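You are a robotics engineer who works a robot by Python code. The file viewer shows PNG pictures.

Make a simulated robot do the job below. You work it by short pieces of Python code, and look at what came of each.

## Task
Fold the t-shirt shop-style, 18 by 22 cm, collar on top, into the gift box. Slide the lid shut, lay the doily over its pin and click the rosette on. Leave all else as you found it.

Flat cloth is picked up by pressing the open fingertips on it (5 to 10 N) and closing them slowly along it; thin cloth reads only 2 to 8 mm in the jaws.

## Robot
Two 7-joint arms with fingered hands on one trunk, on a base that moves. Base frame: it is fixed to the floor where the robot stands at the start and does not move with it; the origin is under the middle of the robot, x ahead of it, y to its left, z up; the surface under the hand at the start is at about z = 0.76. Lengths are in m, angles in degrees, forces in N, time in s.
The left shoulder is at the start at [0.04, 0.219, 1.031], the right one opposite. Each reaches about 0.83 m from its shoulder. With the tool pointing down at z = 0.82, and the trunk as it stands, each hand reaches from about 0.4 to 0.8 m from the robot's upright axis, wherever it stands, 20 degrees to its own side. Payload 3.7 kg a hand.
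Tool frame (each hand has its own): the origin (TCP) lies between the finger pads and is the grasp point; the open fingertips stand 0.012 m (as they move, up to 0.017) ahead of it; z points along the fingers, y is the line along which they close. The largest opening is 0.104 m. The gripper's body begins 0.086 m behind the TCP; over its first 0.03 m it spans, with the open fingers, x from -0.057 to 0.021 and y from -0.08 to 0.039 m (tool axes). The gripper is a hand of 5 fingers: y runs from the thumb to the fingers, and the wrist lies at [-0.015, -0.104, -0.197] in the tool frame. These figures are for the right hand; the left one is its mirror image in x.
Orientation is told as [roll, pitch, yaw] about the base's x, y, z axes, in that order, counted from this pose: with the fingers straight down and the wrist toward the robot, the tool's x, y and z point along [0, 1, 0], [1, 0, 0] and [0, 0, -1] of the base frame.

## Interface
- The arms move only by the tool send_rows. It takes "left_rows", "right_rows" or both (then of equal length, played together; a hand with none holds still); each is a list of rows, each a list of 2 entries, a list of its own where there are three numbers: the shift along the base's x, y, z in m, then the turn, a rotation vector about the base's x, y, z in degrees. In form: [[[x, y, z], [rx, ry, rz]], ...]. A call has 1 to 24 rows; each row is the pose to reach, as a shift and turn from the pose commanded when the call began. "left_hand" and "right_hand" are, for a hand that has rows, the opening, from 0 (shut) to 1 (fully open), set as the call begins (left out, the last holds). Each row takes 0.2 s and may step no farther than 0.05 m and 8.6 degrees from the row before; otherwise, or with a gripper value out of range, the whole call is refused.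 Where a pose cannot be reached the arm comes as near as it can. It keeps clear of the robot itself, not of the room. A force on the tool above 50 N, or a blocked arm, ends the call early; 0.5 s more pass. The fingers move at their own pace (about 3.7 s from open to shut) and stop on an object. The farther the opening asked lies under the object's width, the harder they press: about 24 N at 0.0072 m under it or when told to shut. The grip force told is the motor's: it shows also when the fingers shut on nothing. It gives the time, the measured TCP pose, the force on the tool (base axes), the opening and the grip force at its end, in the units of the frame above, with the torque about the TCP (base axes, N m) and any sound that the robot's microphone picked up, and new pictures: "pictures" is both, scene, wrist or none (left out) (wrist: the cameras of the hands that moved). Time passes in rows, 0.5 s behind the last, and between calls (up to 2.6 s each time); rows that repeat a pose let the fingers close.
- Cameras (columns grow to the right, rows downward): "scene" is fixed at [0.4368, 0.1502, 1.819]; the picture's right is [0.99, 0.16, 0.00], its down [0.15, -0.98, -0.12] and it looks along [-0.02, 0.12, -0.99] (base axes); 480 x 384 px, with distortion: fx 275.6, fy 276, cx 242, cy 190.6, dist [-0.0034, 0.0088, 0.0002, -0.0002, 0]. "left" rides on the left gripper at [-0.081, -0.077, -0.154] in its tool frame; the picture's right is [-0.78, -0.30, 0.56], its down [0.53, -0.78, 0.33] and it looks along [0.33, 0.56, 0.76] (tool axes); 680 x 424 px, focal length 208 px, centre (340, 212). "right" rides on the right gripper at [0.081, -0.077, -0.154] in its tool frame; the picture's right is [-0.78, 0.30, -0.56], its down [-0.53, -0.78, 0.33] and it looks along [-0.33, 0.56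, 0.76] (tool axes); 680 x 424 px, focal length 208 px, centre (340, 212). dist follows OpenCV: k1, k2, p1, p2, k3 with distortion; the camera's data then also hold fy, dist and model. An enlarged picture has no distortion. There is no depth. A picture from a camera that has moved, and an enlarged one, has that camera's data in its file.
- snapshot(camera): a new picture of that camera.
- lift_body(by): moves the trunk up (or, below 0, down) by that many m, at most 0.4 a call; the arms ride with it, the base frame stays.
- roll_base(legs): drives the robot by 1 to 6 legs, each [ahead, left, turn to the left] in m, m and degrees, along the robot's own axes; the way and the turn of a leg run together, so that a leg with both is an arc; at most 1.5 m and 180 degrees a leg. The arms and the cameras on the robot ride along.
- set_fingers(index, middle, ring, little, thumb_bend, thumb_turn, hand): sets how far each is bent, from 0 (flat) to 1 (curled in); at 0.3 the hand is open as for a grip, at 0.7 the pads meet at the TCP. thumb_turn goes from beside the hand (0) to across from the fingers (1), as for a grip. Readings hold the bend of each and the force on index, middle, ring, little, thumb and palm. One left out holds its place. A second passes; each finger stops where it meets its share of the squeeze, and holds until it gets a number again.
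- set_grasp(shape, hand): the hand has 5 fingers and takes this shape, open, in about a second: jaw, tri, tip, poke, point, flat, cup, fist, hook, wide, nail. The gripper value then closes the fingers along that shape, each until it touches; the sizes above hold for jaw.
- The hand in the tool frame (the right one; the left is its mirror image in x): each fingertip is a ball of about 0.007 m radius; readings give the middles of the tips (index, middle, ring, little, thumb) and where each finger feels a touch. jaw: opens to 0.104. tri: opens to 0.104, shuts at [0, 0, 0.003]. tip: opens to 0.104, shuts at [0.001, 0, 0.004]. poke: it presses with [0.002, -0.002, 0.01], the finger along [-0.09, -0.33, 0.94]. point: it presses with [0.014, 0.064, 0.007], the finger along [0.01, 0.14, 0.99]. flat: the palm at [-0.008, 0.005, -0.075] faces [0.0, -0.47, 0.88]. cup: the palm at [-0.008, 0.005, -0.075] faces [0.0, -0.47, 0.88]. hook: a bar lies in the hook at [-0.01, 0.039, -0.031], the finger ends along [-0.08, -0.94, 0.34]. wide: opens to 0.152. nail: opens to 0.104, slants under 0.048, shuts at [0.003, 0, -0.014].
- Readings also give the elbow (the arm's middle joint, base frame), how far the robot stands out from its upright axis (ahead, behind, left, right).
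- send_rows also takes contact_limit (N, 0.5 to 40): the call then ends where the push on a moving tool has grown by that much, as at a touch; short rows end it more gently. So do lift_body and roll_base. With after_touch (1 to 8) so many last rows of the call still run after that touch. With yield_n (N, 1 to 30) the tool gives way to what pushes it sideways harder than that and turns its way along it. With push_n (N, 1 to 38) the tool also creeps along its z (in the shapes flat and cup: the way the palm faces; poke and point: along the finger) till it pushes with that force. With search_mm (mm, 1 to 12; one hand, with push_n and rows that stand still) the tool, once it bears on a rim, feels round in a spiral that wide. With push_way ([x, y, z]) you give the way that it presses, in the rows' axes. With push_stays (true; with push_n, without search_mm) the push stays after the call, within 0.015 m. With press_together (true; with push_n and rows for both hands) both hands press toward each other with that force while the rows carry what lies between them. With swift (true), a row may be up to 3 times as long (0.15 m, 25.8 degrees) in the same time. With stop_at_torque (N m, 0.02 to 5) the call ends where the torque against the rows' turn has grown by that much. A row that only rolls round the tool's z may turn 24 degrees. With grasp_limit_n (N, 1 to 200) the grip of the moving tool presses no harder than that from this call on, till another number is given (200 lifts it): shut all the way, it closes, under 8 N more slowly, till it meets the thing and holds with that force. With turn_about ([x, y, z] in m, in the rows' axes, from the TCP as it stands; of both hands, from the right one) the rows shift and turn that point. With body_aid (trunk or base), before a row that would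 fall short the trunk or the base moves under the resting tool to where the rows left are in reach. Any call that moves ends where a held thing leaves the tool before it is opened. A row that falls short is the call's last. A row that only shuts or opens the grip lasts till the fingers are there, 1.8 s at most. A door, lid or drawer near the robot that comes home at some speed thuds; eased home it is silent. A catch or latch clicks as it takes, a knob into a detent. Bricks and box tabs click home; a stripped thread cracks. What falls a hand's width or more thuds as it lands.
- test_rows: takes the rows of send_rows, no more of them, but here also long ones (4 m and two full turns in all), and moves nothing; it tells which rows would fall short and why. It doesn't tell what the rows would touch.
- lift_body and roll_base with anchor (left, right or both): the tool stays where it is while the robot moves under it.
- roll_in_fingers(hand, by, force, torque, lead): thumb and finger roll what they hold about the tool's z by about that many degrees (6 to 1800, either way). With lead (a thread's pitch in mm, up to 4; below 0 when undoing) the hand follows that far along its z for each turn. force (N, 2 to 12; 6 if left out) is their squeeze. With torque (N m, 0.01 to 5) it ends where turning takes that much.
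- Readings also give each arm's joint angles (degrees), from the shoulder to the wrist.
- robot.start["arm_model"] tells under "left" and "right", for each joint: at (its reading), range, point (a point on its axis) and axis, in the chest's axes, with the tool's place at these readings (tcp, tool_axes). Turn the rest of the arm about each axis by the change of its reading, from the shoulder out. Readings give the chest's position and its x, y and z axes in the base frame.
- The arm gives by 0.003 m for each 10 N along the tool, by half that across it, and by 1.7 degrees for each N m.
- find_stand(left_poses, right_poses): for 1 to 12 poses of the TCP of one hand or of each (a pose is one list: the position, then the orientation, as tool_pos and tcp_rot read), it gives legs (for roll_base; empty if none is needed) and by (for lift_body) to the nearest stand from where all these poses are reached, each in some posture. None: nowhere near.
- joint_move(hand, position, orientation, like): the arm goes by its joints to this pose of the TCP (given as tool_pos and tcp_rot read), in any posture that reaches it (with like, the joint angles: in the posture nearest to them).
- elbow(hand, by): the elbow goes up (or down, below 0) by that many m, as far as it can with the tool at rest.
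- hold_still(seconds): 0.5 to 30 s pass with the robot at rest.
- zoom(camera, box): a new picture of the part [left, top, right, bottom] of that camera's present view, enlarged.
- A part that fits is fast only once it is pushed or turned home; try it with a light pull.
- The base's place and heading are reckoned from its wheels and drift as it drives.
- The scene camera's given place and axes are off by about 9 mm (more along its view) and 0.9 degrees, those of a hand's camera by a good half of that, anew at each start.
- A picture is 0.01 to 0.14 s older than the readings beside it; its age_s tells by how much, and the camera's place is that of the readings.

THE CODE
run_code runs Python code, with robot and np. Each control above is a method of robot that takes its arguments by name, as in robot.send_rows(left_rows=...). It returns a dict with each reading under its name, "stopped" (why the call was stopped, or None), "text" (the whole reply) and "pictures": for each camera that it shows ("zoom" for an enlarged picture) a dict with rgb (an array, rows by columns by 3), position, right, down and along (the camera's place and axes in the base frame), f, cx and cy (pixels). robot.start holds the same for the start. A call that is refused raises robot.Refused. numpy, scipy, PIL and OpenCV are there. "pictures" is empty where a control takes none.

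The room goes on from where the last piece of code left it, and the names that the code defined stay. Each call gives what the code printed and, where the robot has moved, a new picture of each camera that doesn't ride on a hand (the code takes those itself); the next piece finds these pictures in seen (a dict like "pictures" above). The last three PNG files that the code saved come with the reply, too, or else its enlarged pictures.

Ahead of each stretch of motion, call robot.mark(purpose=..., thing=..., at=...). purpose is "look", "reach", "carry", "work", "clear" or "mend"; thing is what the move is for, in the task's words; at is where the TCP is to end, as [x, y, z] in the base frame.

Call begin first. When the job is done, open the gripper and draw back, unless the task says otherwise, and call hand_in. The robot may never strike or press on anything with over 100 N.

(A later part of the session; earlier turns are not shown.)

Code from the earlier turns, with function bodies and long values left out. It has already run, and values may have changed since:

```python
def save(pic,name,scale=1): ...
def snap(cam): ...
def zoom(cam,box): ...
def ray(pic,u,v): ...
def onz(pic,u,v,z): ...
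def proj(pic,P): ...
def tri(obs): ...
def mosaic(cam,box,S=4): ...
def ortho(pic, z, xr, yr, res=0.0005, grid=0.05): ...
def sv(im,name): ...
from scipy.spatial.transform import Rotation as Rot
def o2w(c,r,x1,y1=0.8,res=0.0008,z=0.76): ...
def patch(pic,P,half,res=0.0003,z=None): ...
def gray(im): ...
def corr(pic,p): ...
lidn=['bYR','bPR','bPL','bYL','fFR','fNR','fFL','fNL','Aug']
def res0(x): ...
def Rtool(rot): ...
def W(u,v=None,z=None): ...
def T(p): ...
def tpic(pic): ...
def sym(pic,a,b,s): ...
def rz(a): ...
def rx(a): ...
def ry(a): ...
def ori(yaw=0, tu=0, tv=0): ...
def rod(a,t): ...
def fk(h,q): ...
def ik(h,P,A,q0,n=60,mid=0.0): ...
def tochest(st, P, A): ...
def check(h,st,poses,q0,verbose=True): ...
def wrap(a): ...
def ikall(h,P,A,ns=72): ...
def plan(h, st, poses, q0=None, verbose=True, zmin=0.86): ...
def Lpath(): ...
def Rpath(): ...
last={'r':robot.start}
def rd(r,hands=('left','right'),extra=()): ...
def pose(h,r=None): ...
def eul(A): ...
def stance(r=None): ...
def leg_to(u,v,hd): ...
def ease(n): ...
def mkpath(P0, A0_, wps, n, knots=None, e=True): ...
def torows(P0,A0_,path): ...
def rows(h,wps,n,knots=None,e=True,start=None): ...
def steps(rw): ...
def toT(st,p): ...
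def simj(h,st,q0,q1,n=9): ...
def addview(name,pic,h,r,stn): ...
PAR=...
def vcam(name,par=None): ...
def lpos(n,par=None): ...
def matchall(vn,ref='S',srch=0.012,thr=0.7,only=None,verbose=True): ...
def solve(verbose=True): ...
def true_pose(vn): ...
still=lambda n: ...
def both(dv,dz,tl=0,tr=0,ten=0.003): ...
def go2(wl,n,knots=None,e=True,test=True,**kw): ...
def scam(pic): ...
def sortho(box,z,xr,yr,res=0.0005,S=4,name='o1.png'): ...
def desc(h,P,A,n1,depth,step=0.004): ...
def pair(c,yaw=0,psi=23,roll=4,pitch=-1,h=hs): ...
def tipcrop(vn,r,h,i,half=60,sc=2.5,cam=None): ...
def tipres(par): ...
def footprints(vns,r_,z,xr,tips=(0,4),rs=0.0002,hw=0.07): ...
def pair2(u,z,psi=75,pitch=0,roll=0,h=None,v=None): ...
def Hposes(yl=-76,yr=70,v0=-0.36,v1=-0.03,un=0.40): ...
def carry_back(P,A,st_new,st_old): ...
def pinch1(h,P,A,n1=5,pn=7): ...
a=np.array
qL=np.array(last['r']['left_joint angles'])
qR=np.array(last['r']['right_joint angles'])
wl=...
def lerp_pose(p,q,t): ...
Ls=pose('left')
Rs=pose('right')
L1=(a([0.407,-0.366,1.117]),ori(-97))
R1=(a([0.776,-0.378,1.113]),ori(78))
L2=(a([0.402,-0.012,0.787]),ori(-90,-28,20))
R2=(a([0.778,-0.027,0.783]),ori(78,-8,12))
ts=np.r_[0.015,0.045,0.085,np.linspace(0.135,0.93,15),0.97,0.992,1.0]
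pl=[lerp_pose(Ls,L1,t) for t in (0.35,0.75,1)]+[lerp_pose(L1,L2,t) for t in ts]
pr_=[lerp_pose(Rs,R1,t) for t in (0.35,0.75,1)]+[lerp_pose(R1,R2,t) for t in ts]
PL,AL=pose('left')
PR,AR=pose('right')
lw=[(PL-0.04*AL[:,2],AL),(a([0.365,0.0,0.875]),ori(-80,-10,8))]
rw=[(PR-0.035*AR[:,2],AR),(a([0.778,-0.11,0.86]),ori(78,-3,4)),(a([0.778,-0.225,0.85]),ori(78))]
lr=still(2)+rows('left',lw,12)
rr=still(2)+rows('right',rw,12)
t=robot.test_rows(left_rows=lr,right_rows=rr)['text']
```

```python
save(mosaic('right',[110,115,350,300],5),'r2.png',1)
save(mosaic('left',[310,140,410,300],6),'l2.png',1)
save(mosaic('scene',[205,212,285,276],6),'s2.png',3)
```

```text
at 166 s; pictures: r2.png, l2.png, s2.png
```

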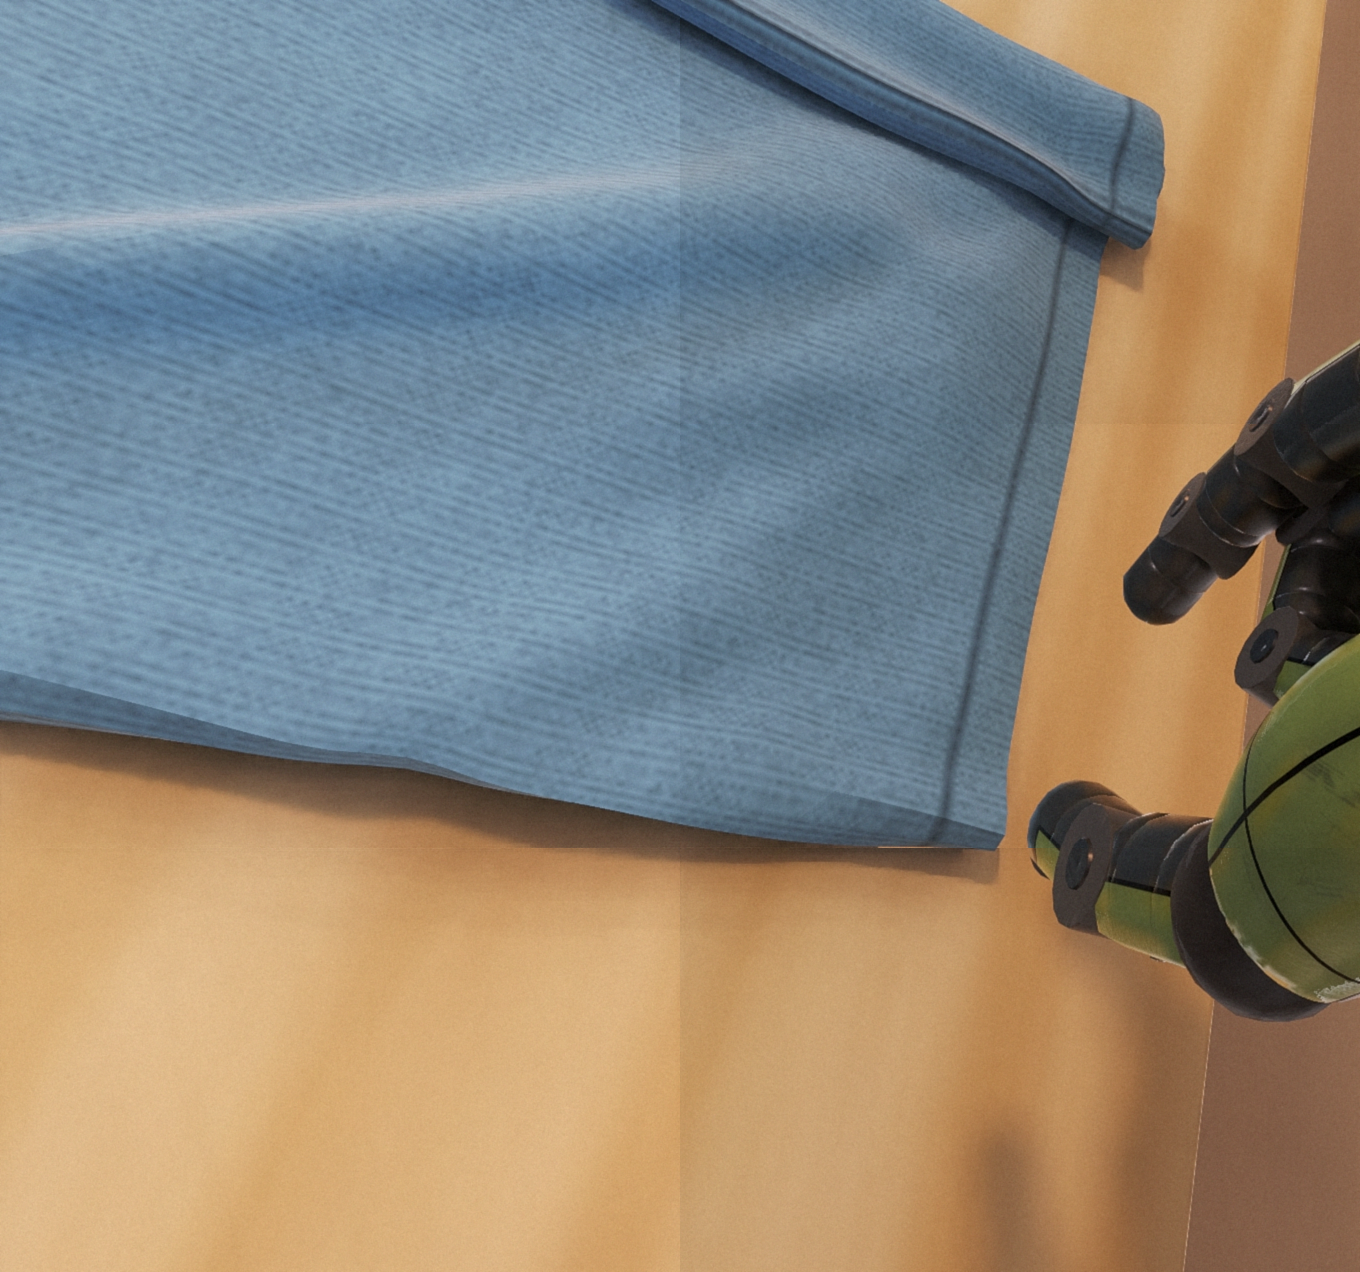

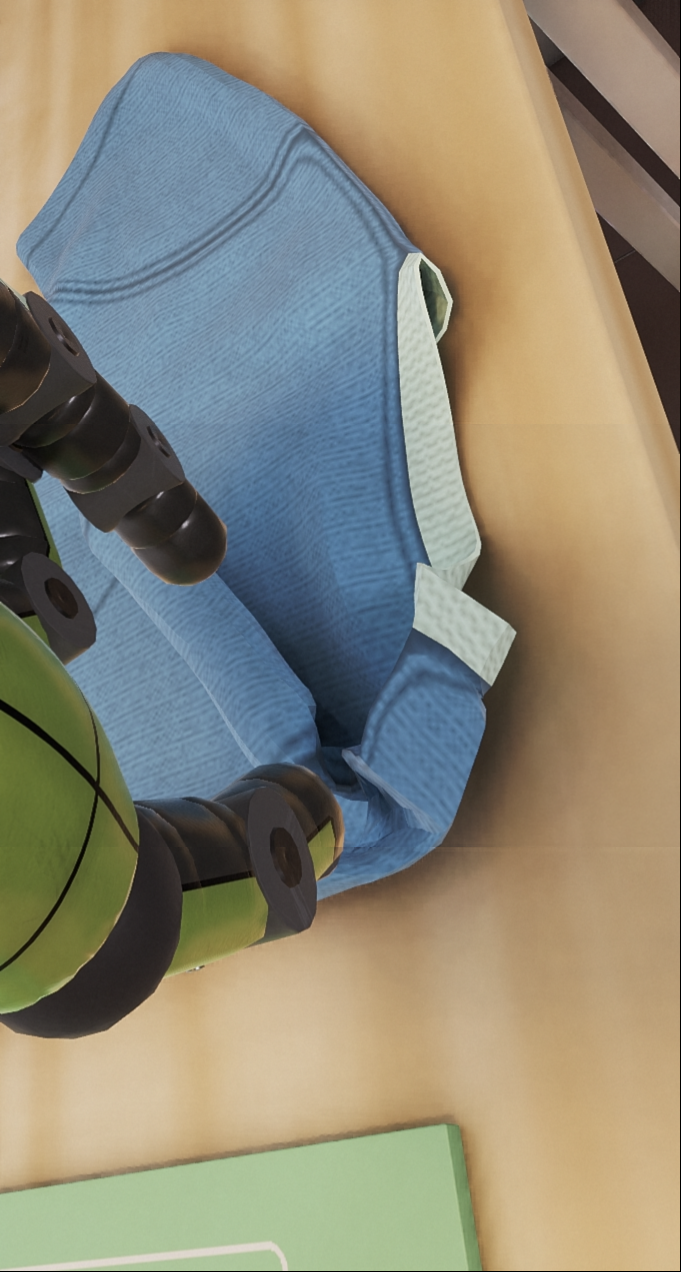

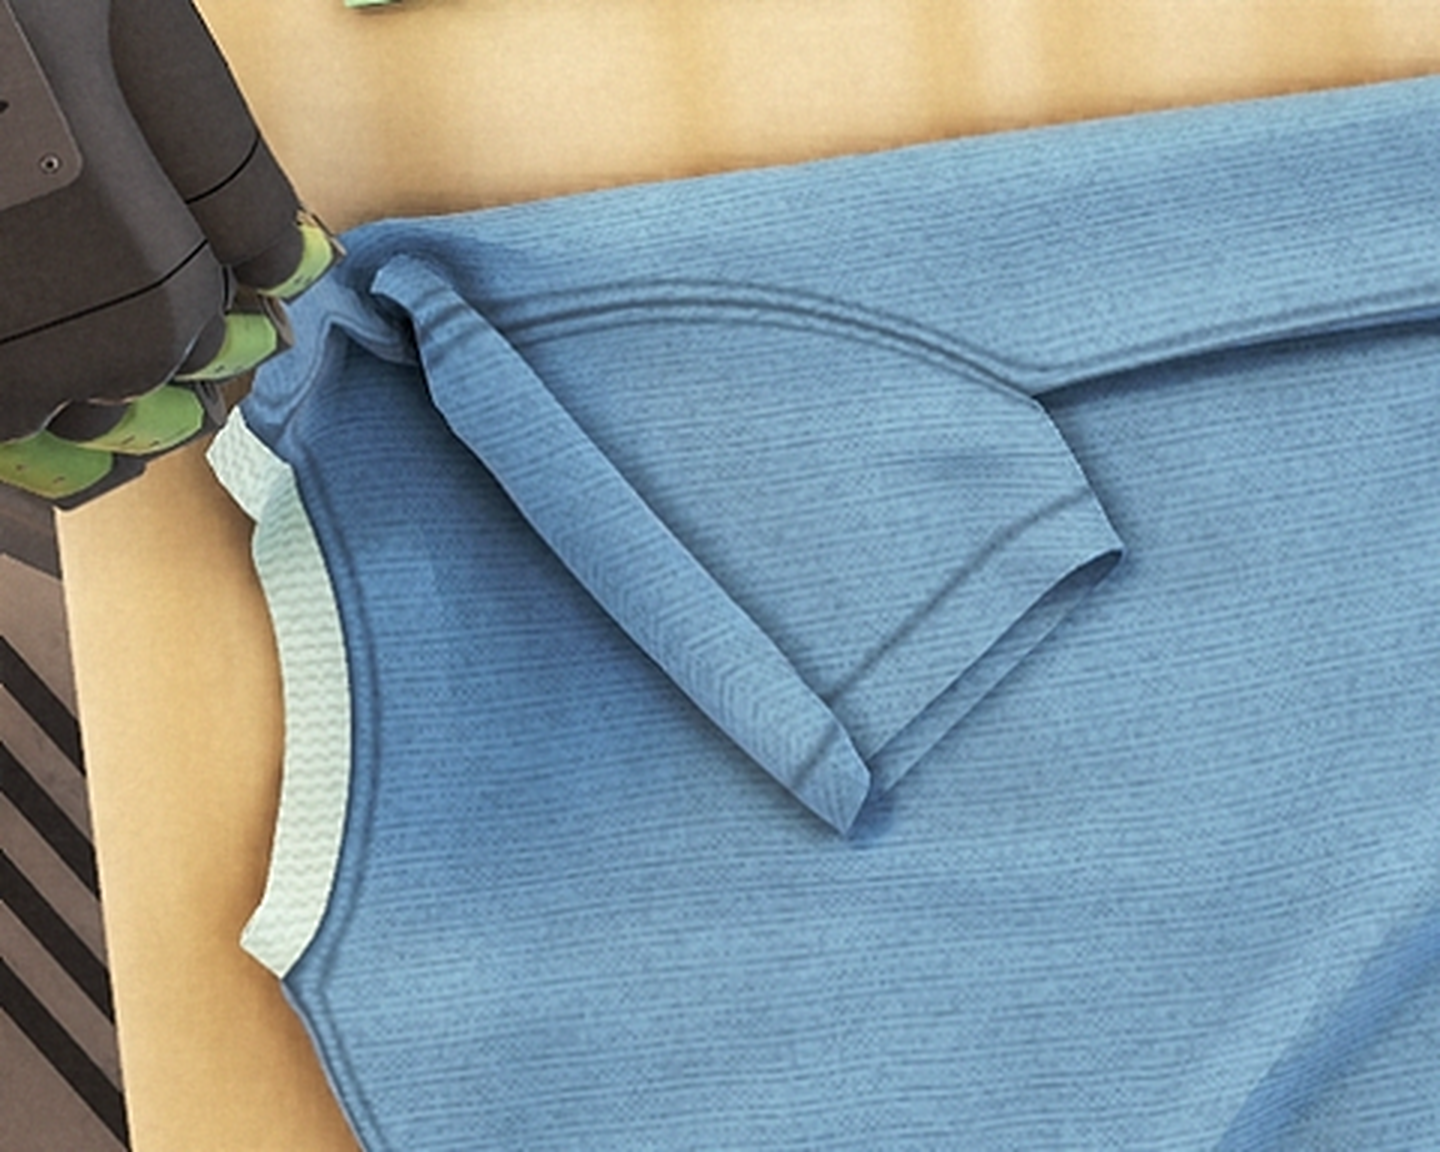

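```python
def told(P,stn,st=None):
    st=st or stance(); d=PAR['d%d'%stn]; c=np.array([st[0],st[1],0]); R=rod([0,0,1],d[2])
    return c+R.T@(np.array(P,float)-c-[d[0],d[1],0])
def truep(P,stn,st=None):
    st=st or stance(); d=PAR['d%d'%stn]; c=np.array([st[0],st[1],0]); R=rod([0,0,1],d[2])
    return c+R@(np.array(P,float)-c)+[d[0],d[1],0]
pr=mosaic('right',[120,0,400,320],3); addview('R4b',pr,'right',last['r'],4); matchall('R4b',only=lidn); solve(False); print(PAR['d4'])
footprints([('R4b','right')],last['r'],0.772,(0.72,0.82))
```

```text
R4b [('bYR', 0.96, [-1.5, 5.2]), ('fFR', 0.85, [-0.5, 4.0]), ('fFL', 0.85, [0.5, 8.8]), ('Aug', 0.94, [-0.5, 6.5])]
[0.0021 0.002  0.0168]
R4b [ 0.7785 -0.2114  0.8479]
at 166 s; pictures: o1.png
```

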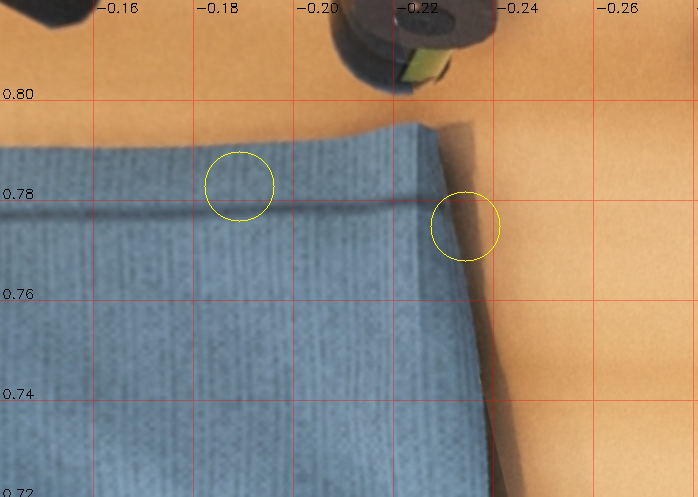

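```python
robot.mark(purpose='reach',thing='t-shirt',at=list(W(0.468,-0.315,0.775)))
PLt=told((0.468,-0.315,0.786),4); PRt=told((0.773,-0.219,0.790),4)
lr=rows('left',[(a([0.43,-0.2,0.86]),ori(-72,-3,2)),(PLt+[0,0.008,0.03],ori(-68)),(PLt,ori(-68))],14)
rr=rows('right',[(PRt,ori(86))],14); print(steps(lr),steps(rr))
t=robot.test_rows(left_rows=lr,right_rows=rr)['text']; print(t[:100])
if 'every row is in reach' in t:
    r=rd(robot.send_rows(left_rows=lr,right_rows=rr,left_hand=0.34))
    dn=[[[0,0,-0.004*(i+1)],[0,0,0]] for i in range(5)]
    r=rd(robot.send_rows(left_rows=dn,right_rows=dn,contact_limit=3))
    save(mosaic('left',[300,170,430,320],4),'l2.png',1); save(mosaic('right',[250,170,420,320],4),'r2.png',1)
```

```text
(np.float64(0.036), np.float64(1.7)) (np.float64(0.005), np.float64(0.7))
every row is in reach
left fingertips at the last pose, as now bent (base frame): [[0.554, -0.191, 0
t 170.3 stopped None
  left uvz [ 0.4653 -0.3228  0.7856] rot [0.0, 0.3, -51.0] F [-0.1 -0.3  0.4] M [0.05 0.   0.01] w 0.0352 g 0.0 ff [0.1, 0.0, 0.1, 0.0, 0.0, 0.1]
     q [76.5, -6.1, -99.3, 93.3, 75.8, -46.3, 0.1] el [0.31  0.041 1.025]
  right uvz [ 0.7728 -0.2323  0.7903] rot [0.0, 0.0, 102.7] F [ 0.1 -0.  -0.2] M [0.01 0.01 0.01] w 0.034 g 0.1 ff [0.1, 0.0, 0.1, 0.0, 0.1, 0.0]
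     q [57.7, 48.5, -53.9, 66.7, 92.6, -64.0, -47.0] el [ 0.556 -0.53   0.992]
  > left joints allow a turn about the tool's z of: [60.0, -80.0]
  > right joints allow a turn about the tool's z of: [180.0, -40.0]
t 171.9 stopped stopped in row 5 (right hand): the force on the tool changed by as much as was asked; the commanded pose now lies on the row's line, as far along as the tool got
  left uvz [ 0.4649 -0.3229  0.7724] rot [0.2, 0.2, -51.1] F [-0.1 -0.1  0.6] M [ 0.05 -0.01  0.01] w 0.0354 g 0.0 ff [0.1, 0.1, 0.0, 0.0, 0.0, 0.0]
     q [69.8, -5.5, -95.4, 92.4, 71.0, -50.8, -2.6] el [0.302 0.039 0.99 ]
  right uvz [ 0.7724 -0.2316  0.7779] rot [-0.1, -0.2, 102.7] F [-0.7  0.   2.4] M [ 0.08 -0.02  0.01] w 0.0299 g 0.0 ff [0.0, 0.0, 0.0, 0.0, 0.0, 0.0]
     q [56.6, 47.8, -53.9, 65.6, 92.8, -62.8, -48.2] el [ 0.554 -0.528  0.986]
  > left joints allow a turn about the tool's z of: [60.0, -80.0]
  > right joints allow a turn about the tool's z of: [180.0, -40.0]
  > stopped in row 5 (right hand): the force on the tool changed by as much as was asked; the commanded pose now lies on the row's line, as far along as the tool got
at 172 s; pictures: scene, l2.png, r2.png
```

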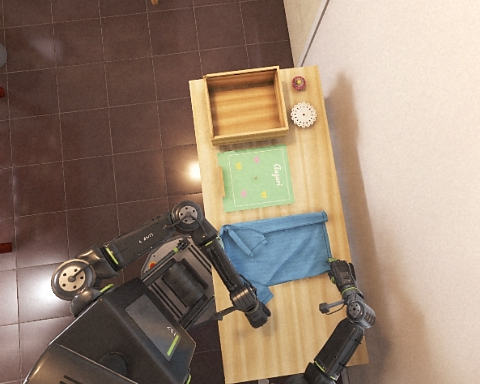

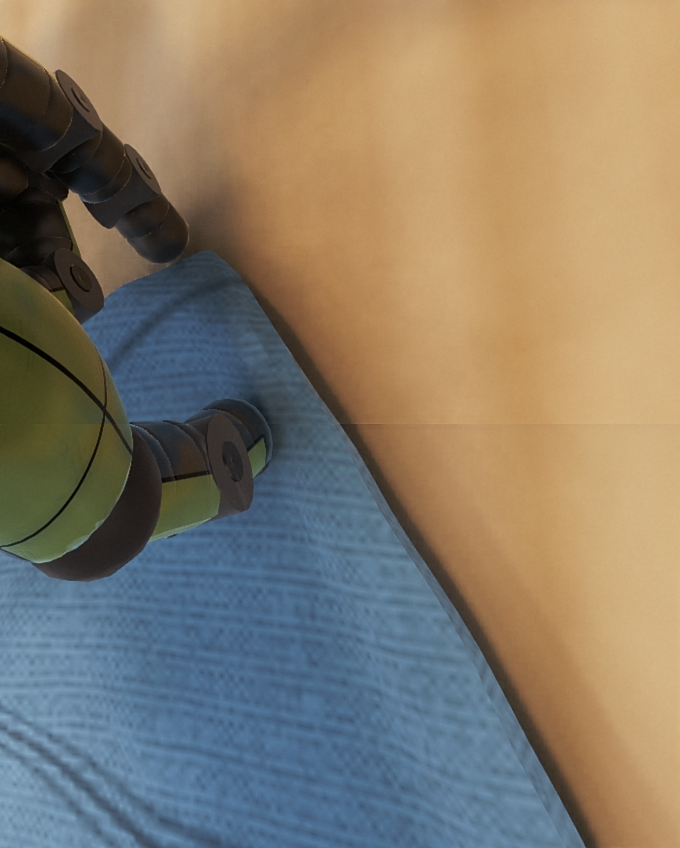

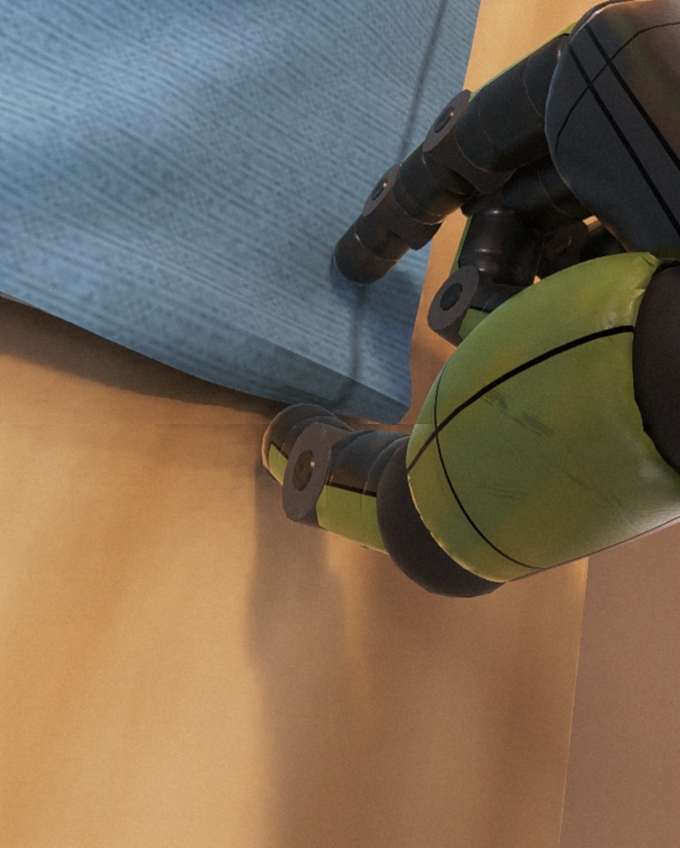

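```python
r=rd(robot.send_rows(left_rows=still(3),right_rows=still(3),push_n=7))
r=rd(robot.send_rows(left_rows=still(6),right_rows=still(6),left_hand=0,right_hand=0,push_n=7))
save(mosaic('left',[300,170,430,320],4),'l2.png',1); save(mosaic('right',[250,170,420,320],4),'r2.png',1)
m=sortho([200,170,380,362],0.766,(0.28,0.88),(-0.45,0.10),0.0005)
```

```text
t 173.0 stopped None
  left uvz [ 0.4651 -0.3231  0.7714] rot [0.2, 0.3, -51.0] F [-0.9 -0.1  6.6] M [0.22 0.05 0.04] w 0.0359 g 0.0 ff [0.0, 0.0, 0.0, 0.0, 0.0, 0.1]
     q [69.7, -5.7, -95.5, 92.0, 71.1, -50.8, -2.8] el [0.301 0.038 0.99 ]
  right uvz [ 0.7724 -0.2311  0.7766] rot [-0.2, -0.4, 102.7] F [-0.7  0.5  5.2] M [ 0.12 -0.04  0.02] w 0.0334 g 0.1 ff [0.1, 0.1, 0.0, 0.0, 0.0, 0.0]
     q [56.4, 47.7, -53.7, 65.3, 92.9, -62.5, -48.7] el [ 0.554 -0.528  0.985]
  > left joints allow a turn about the tool's z of: [60.0, -80.0]
  > right joints allow a turn about the tool's z of: [180.0, -40.0]
t 176.7 stopped None
  left uvz [ 0.4657 -0.3232  0.772 ] rot [0.3, 0.2, -51.0] F [-0.3  1.2  6.9] M [0.13 0.04 0.01] w 0.0 g 23.9 ff [0.1, 0.0, 0.0, 0.0, 0.1, 0.1]
     q [69.7, -5.6, -95.4, 92.0, 71.1, -50.7, -2.9] el [0.301 0.038 0.99 ]
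  right uvz [ 0.7726 -0.2327  0.7743] rot [-0.2, -0.1, 102.6] F [-0.6 -1.3  6.1] M [0.02 0.   0.02] w 0.0 g 24.3 ff [0.0, 0.1, 0.0, 0.0, 0.0, 0.0]
     q [56.2, 47.6, -53.8, 65.1, 92.7, -62.5, -48.8] el [ 0.553 -0.527  0.985]
  > left joints allow a turn about the tool's z of: [60.0, -80.0]
  > right joints allow a turn about the tool's z of: [180.0, -40.0]
at 177 s; pictures: scene, l2.png, r2.png, o1.png
```

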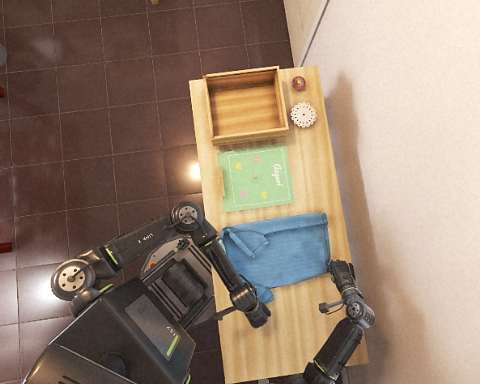

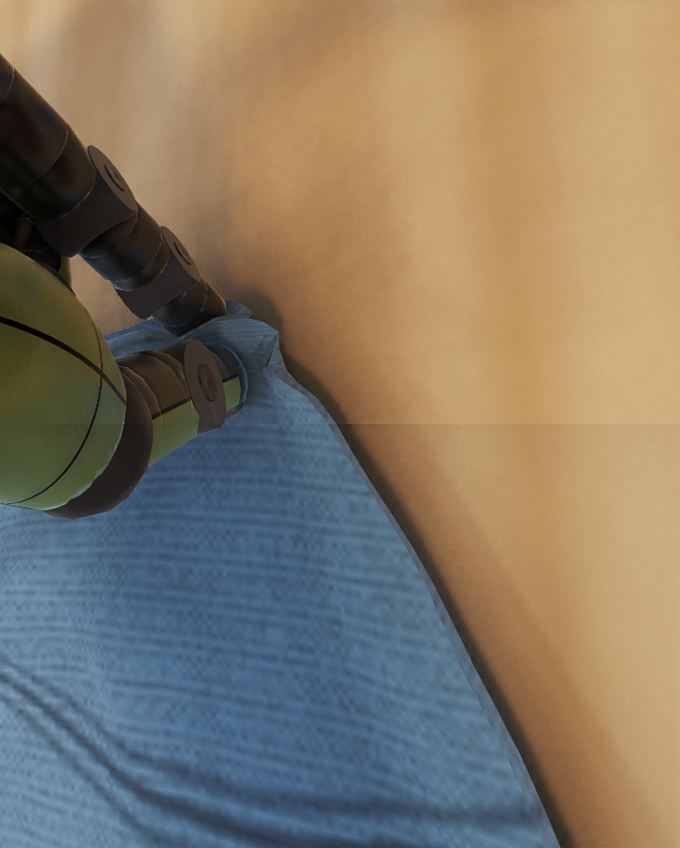

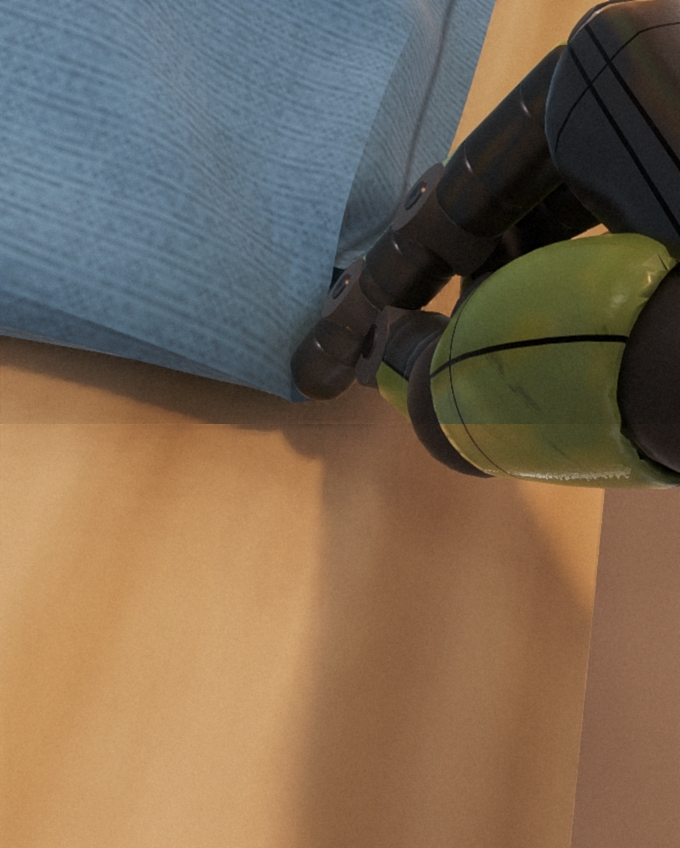

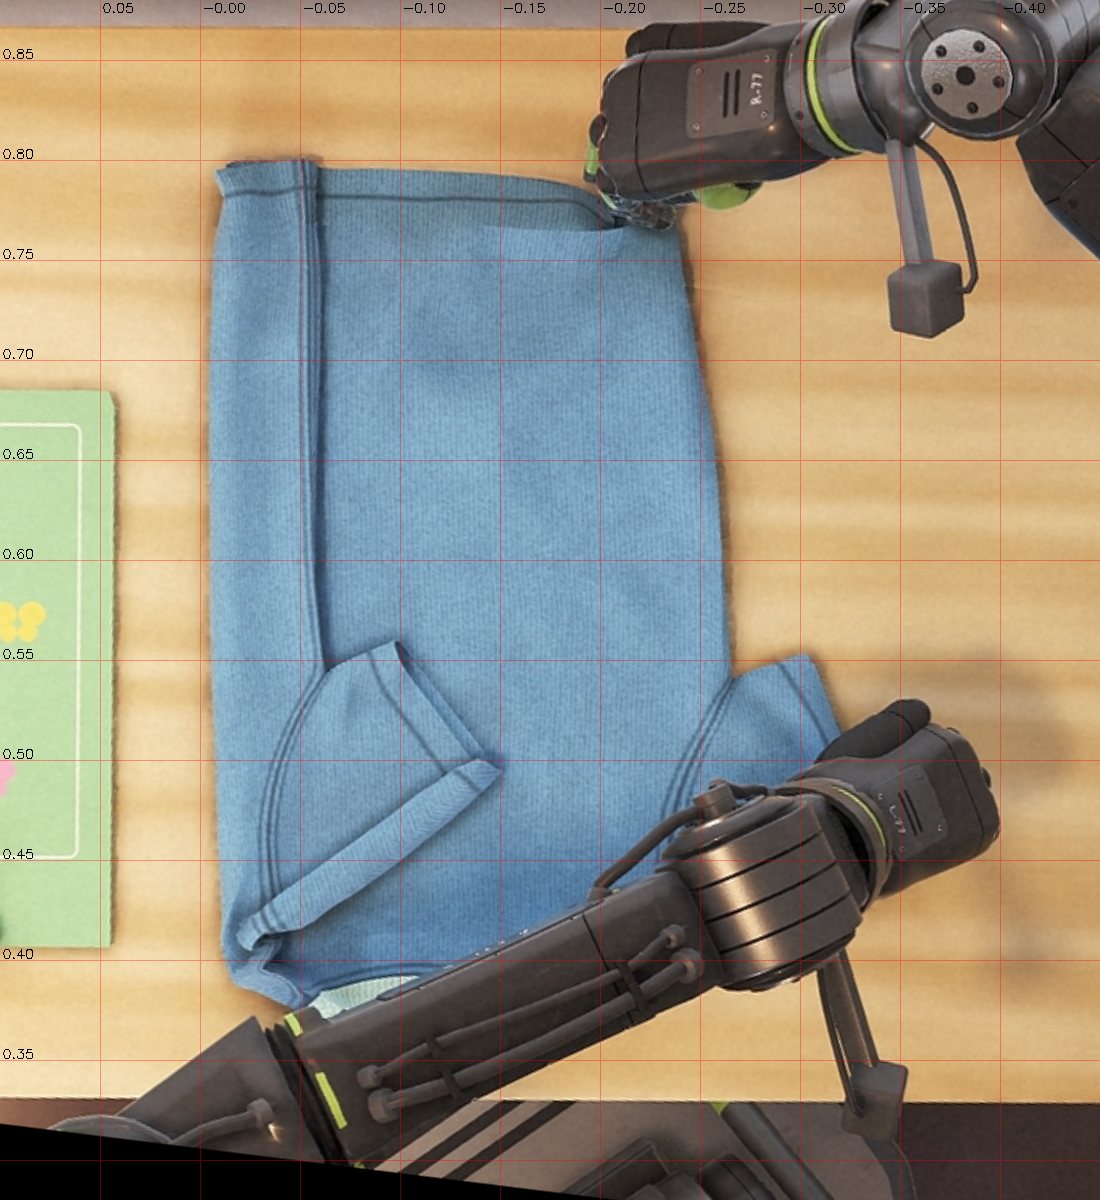

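```python
r=last['r']
for h in ('left','right'):
    print(h,r[h+'_fingertips'],[ (k,r[k]) for k in r if k.startswith(h) and ('bend' in k or 'touch' in k)])
print(r['text'])
save(mosaic('right',[290,220,400,290],6),'r2.png',2)
save(mosaic('scene',[300,245,380,309],6),'s2.png',3)
```

```text
left [[-0.003, 0.0028, 0.0036], [0.0079, -0.0018, -0.0588], [0.0247, -0.0059, -0.0648], [0.0369, -0.0063, -0.0694], [-0.0011, -0.0117, 0.0032]] [('left_bend', [0.7, 1.0, 1.0, 1.0, 0.68, 1.0])]
right [[0.0046, -0.0079, -0.0015], [-0.0086, -0.0012, -0.0571], [-0.0252, -0.004, -0.0649], [-0.0366, -0.0047, -0.071], [-0.0049, 0.0061, -0.001]] [('right_bend', [0.75, 1.0, 1.0, 1.0, 0.7, 1.0])]
clock: 176.7
left_tool_pos: [0.5397, -0.1734, 0.772]
left_tcp_rot: [0.3, 0.2, -51.0]
left_contact_force: [-0.6, 1.1, 6.9]
left_mean force: [-0.79, 0.95, 6.86]
left_moment: [0.11, 0.08, 0.01]
left_width: 0.0
left_gripper_force: 23.9
left_shape: tip
left_bend: [0.7, 1.0, 1.0, 1.0, 0.68, 1.0]
left_finger forces: [0.1, 0.0, 0.0, 0.0, 0.1, 0.1]
left_fingertips: [[-0.003, 0.0028, 0.0036], [0.0079, -0.0018, -0.0588], [0.0247, -0.0059, -0.0648], [0.0369, -0.0063, -0.0694], [-0.0011, -0.0117, 0.0032]]
left_joint angles: [69.7, -5.6, -95.4, 92.0, 71.1, -50.7, -2.9]
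left_elbow: [0.2769, 0.124, 0.99]
right_tool_pos: [0.8069, 0.0027, 0.7743]
right_tcp_rot: [-0.2, -0.1, 102.6]
right_contact_force: [-0.2, -1.4, 6.1]
right_mean force: [0.22, -0.33, 5.32]
right_moment: [0.02, 0.01, 0.02]
right_width: 0.0
right_gripper_force: 24.3
right_shape: tip
right_bend: [0.75, 1.0, 1.0, 1.0, 0.7, 1.0]
right_finger forces: [0.0, 0.1, 0.0, 0.0, 0.0, 0.0]
right_fingertips: [[0.0046, -0.0079, -0.0015], [-0.0086, -0.0012, -0.0571], [-0.0252, -0.004, -0.0649], [-0.0366, -0.0047, -0.071], [-0.0049, 0.0061, -0.001]]
right_joint angles: [56.2, 47.6, -53.8, 65.1, 92.7, -62.5, -48.8]
right_elbow: [0.683, -0.343, 0.9849]
left joints allow a turn about the tool's z of: [60.0, -80.0]
right joints allow a turn about the tool's z of: [180.0, -40.0]
trunk travel left (down, up): [-0.338, 0.133]
robot x, y, heading: [0.1962, -0.2423, 50.5]
stands out: [0.64, 0.38, 0.28, 0.52]
chest position: [0.1949, -0.2405, 1.0998]
chest axes: [[0.6389, 0.7693, -0.0007], [-0.7693, 0.6389, 0.0014], [0.0016, -0.0004, 1.0]]
at 177 s; pictures: r2.png, s2.png
```

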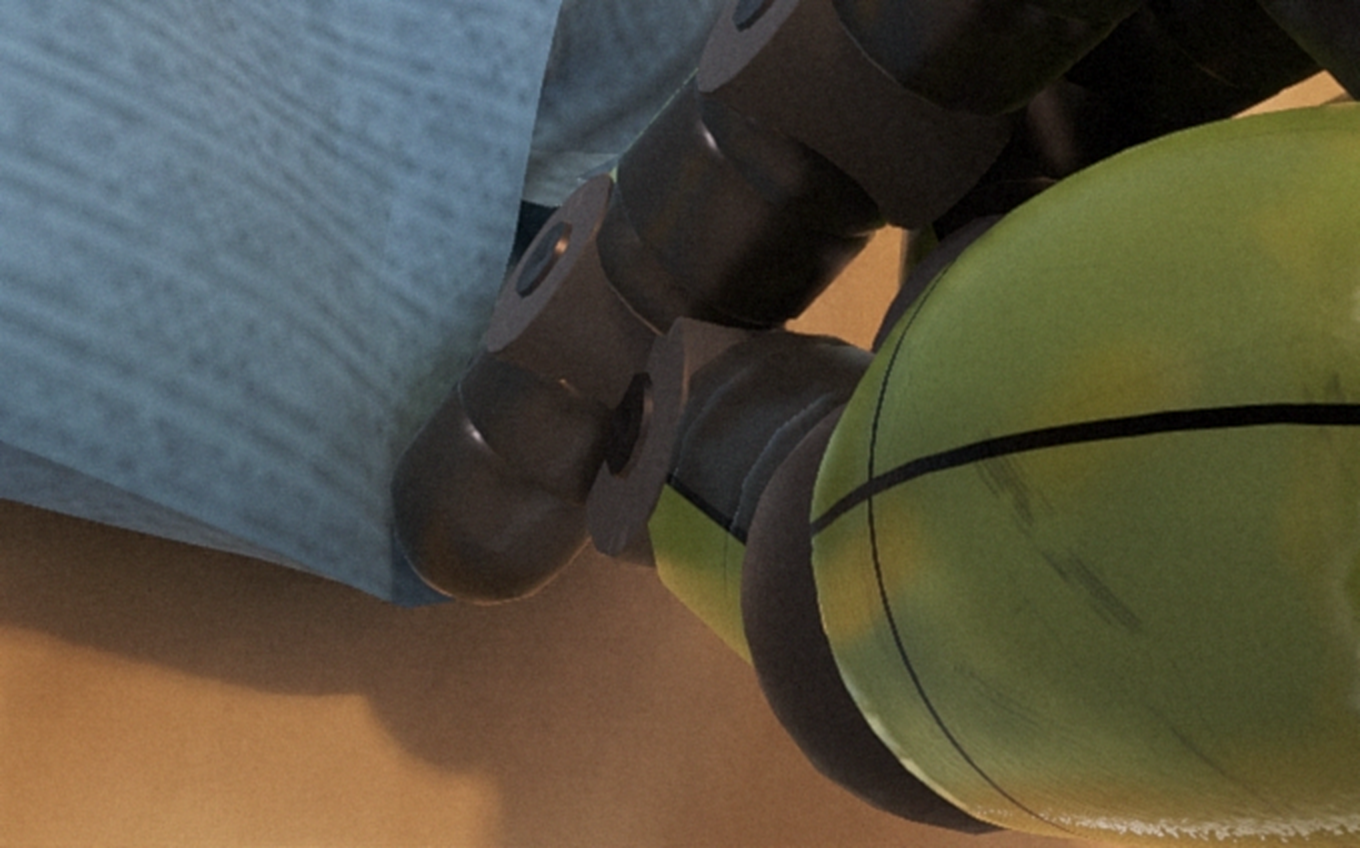

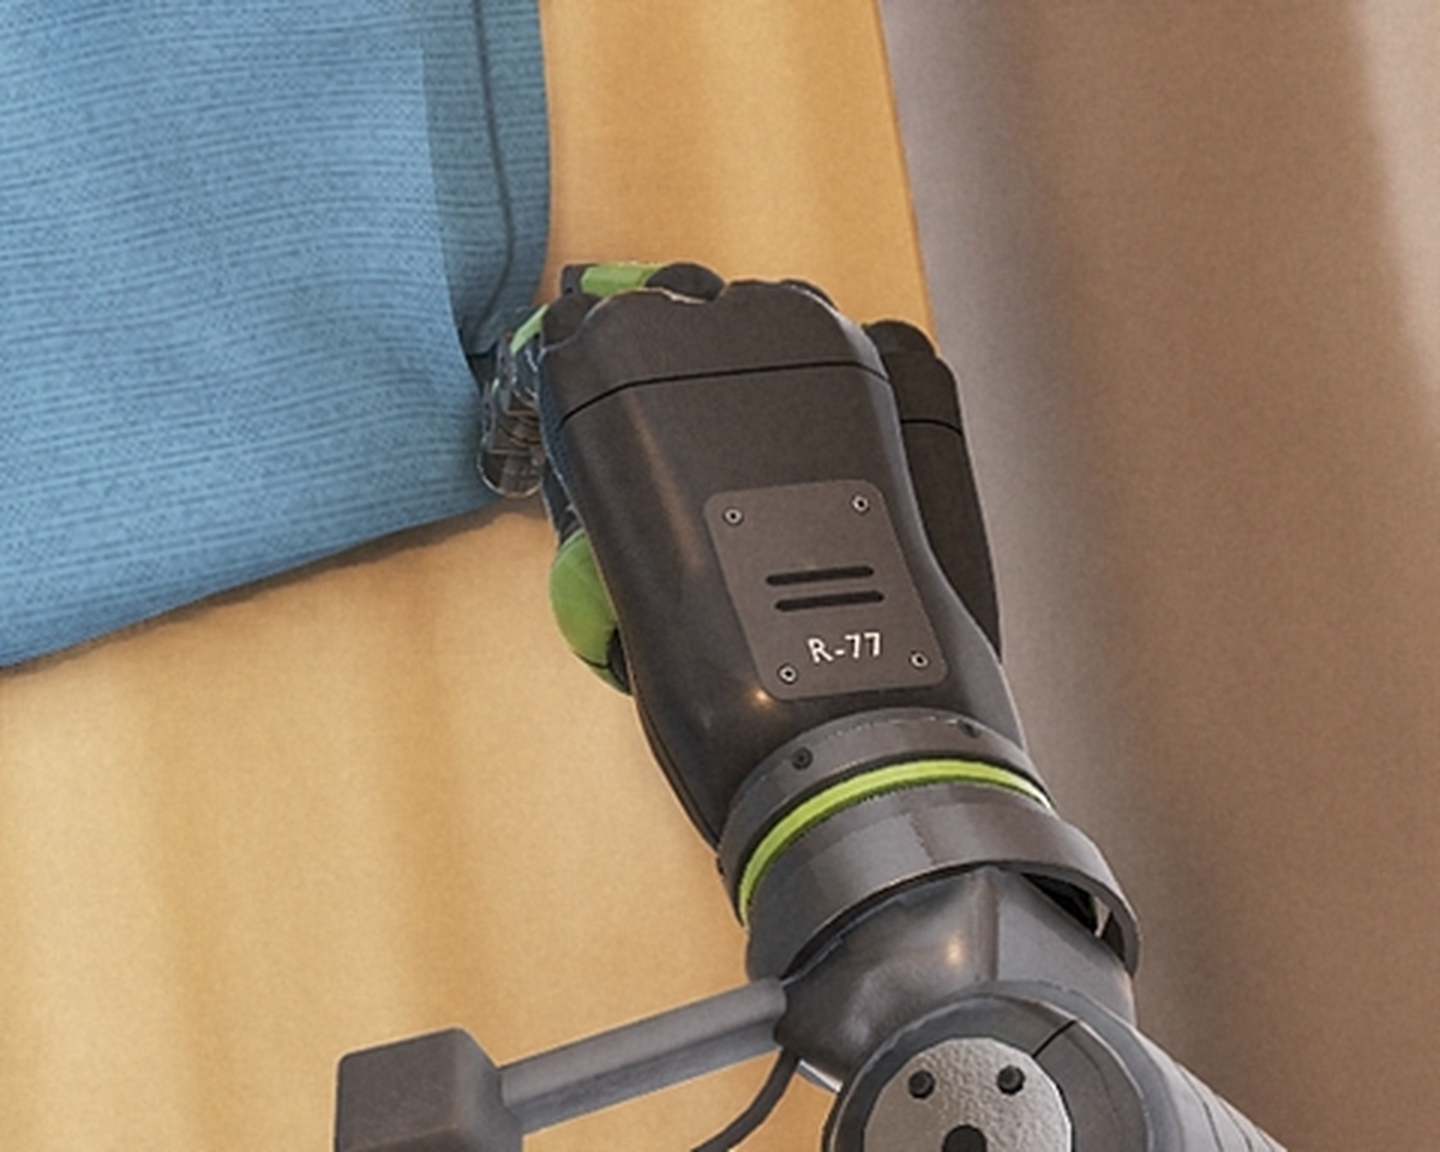

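```python
robot.mark(purpose='work',thing='t-shirt',at=list(W(0.47,-0.068,0.79)))
wl=[((told((0.470,-0.295,0.82),4),ori(-70,0,4)),(told((0.774,-0.213,0.793),4),ori(86,0,2))),
    ((told((0.472,-0.20,0.872),4),ori(-76,0,15)),(told((0.776,-0.188,0.808),4),ori(85,0,10)))]
r=go2(wl,8)
save(mosaic('right',[200,170,420,320],4),'r2.png',1); save(snap('left'),'l1.png',2)
m=sortho([200,170,380,362],0.766,(0.28,0.88),(-0.45,0.10),0.0005)
```

```text
(np.float64(0.024), np.float64(2.8)) (np.float64(0.008), np.float64(1.8))
t 178.8 stopped None
  left uvz [ 0.4712 -0.2076  0.8691] rot [-3.8, -14.7, -58.6] F [-0.  -0.4  0.2] M [ 0.06 -0.01  0.01] w 0.0 g 24.0 ff [0.1, 0.1, 0.0, 0.0, 0.0, 0.0]
     q [66.4, 14.5, -73.8, 96.5, 100.4, -60.3, -37.2] el [0.234 0.128 0.982]
  right uvz [ 0.7752 -0.2008  0.8056] rot [-0.8, 9.9, 101.8] F [ 0.1  0.1 -0.2] M [-0.01  0.    0.02] w 0.0 g 2.9 ff [0.1, 0.1, 0.1, 0.1, 0.1, 0.0]
     q [66.4, 40.5, -59.5, 61.4, 83.3, -71.4, -38.7] el [ 0.571 -0.478  1.009]
  > left joints allow a turn about the tool's z of: [140.0, -180.0]
  > right joints allow a turn about the tool's z of: [160.0, -30.0]
at 179 s; pictures: scene, r2.png, l1.png, o1.png
```

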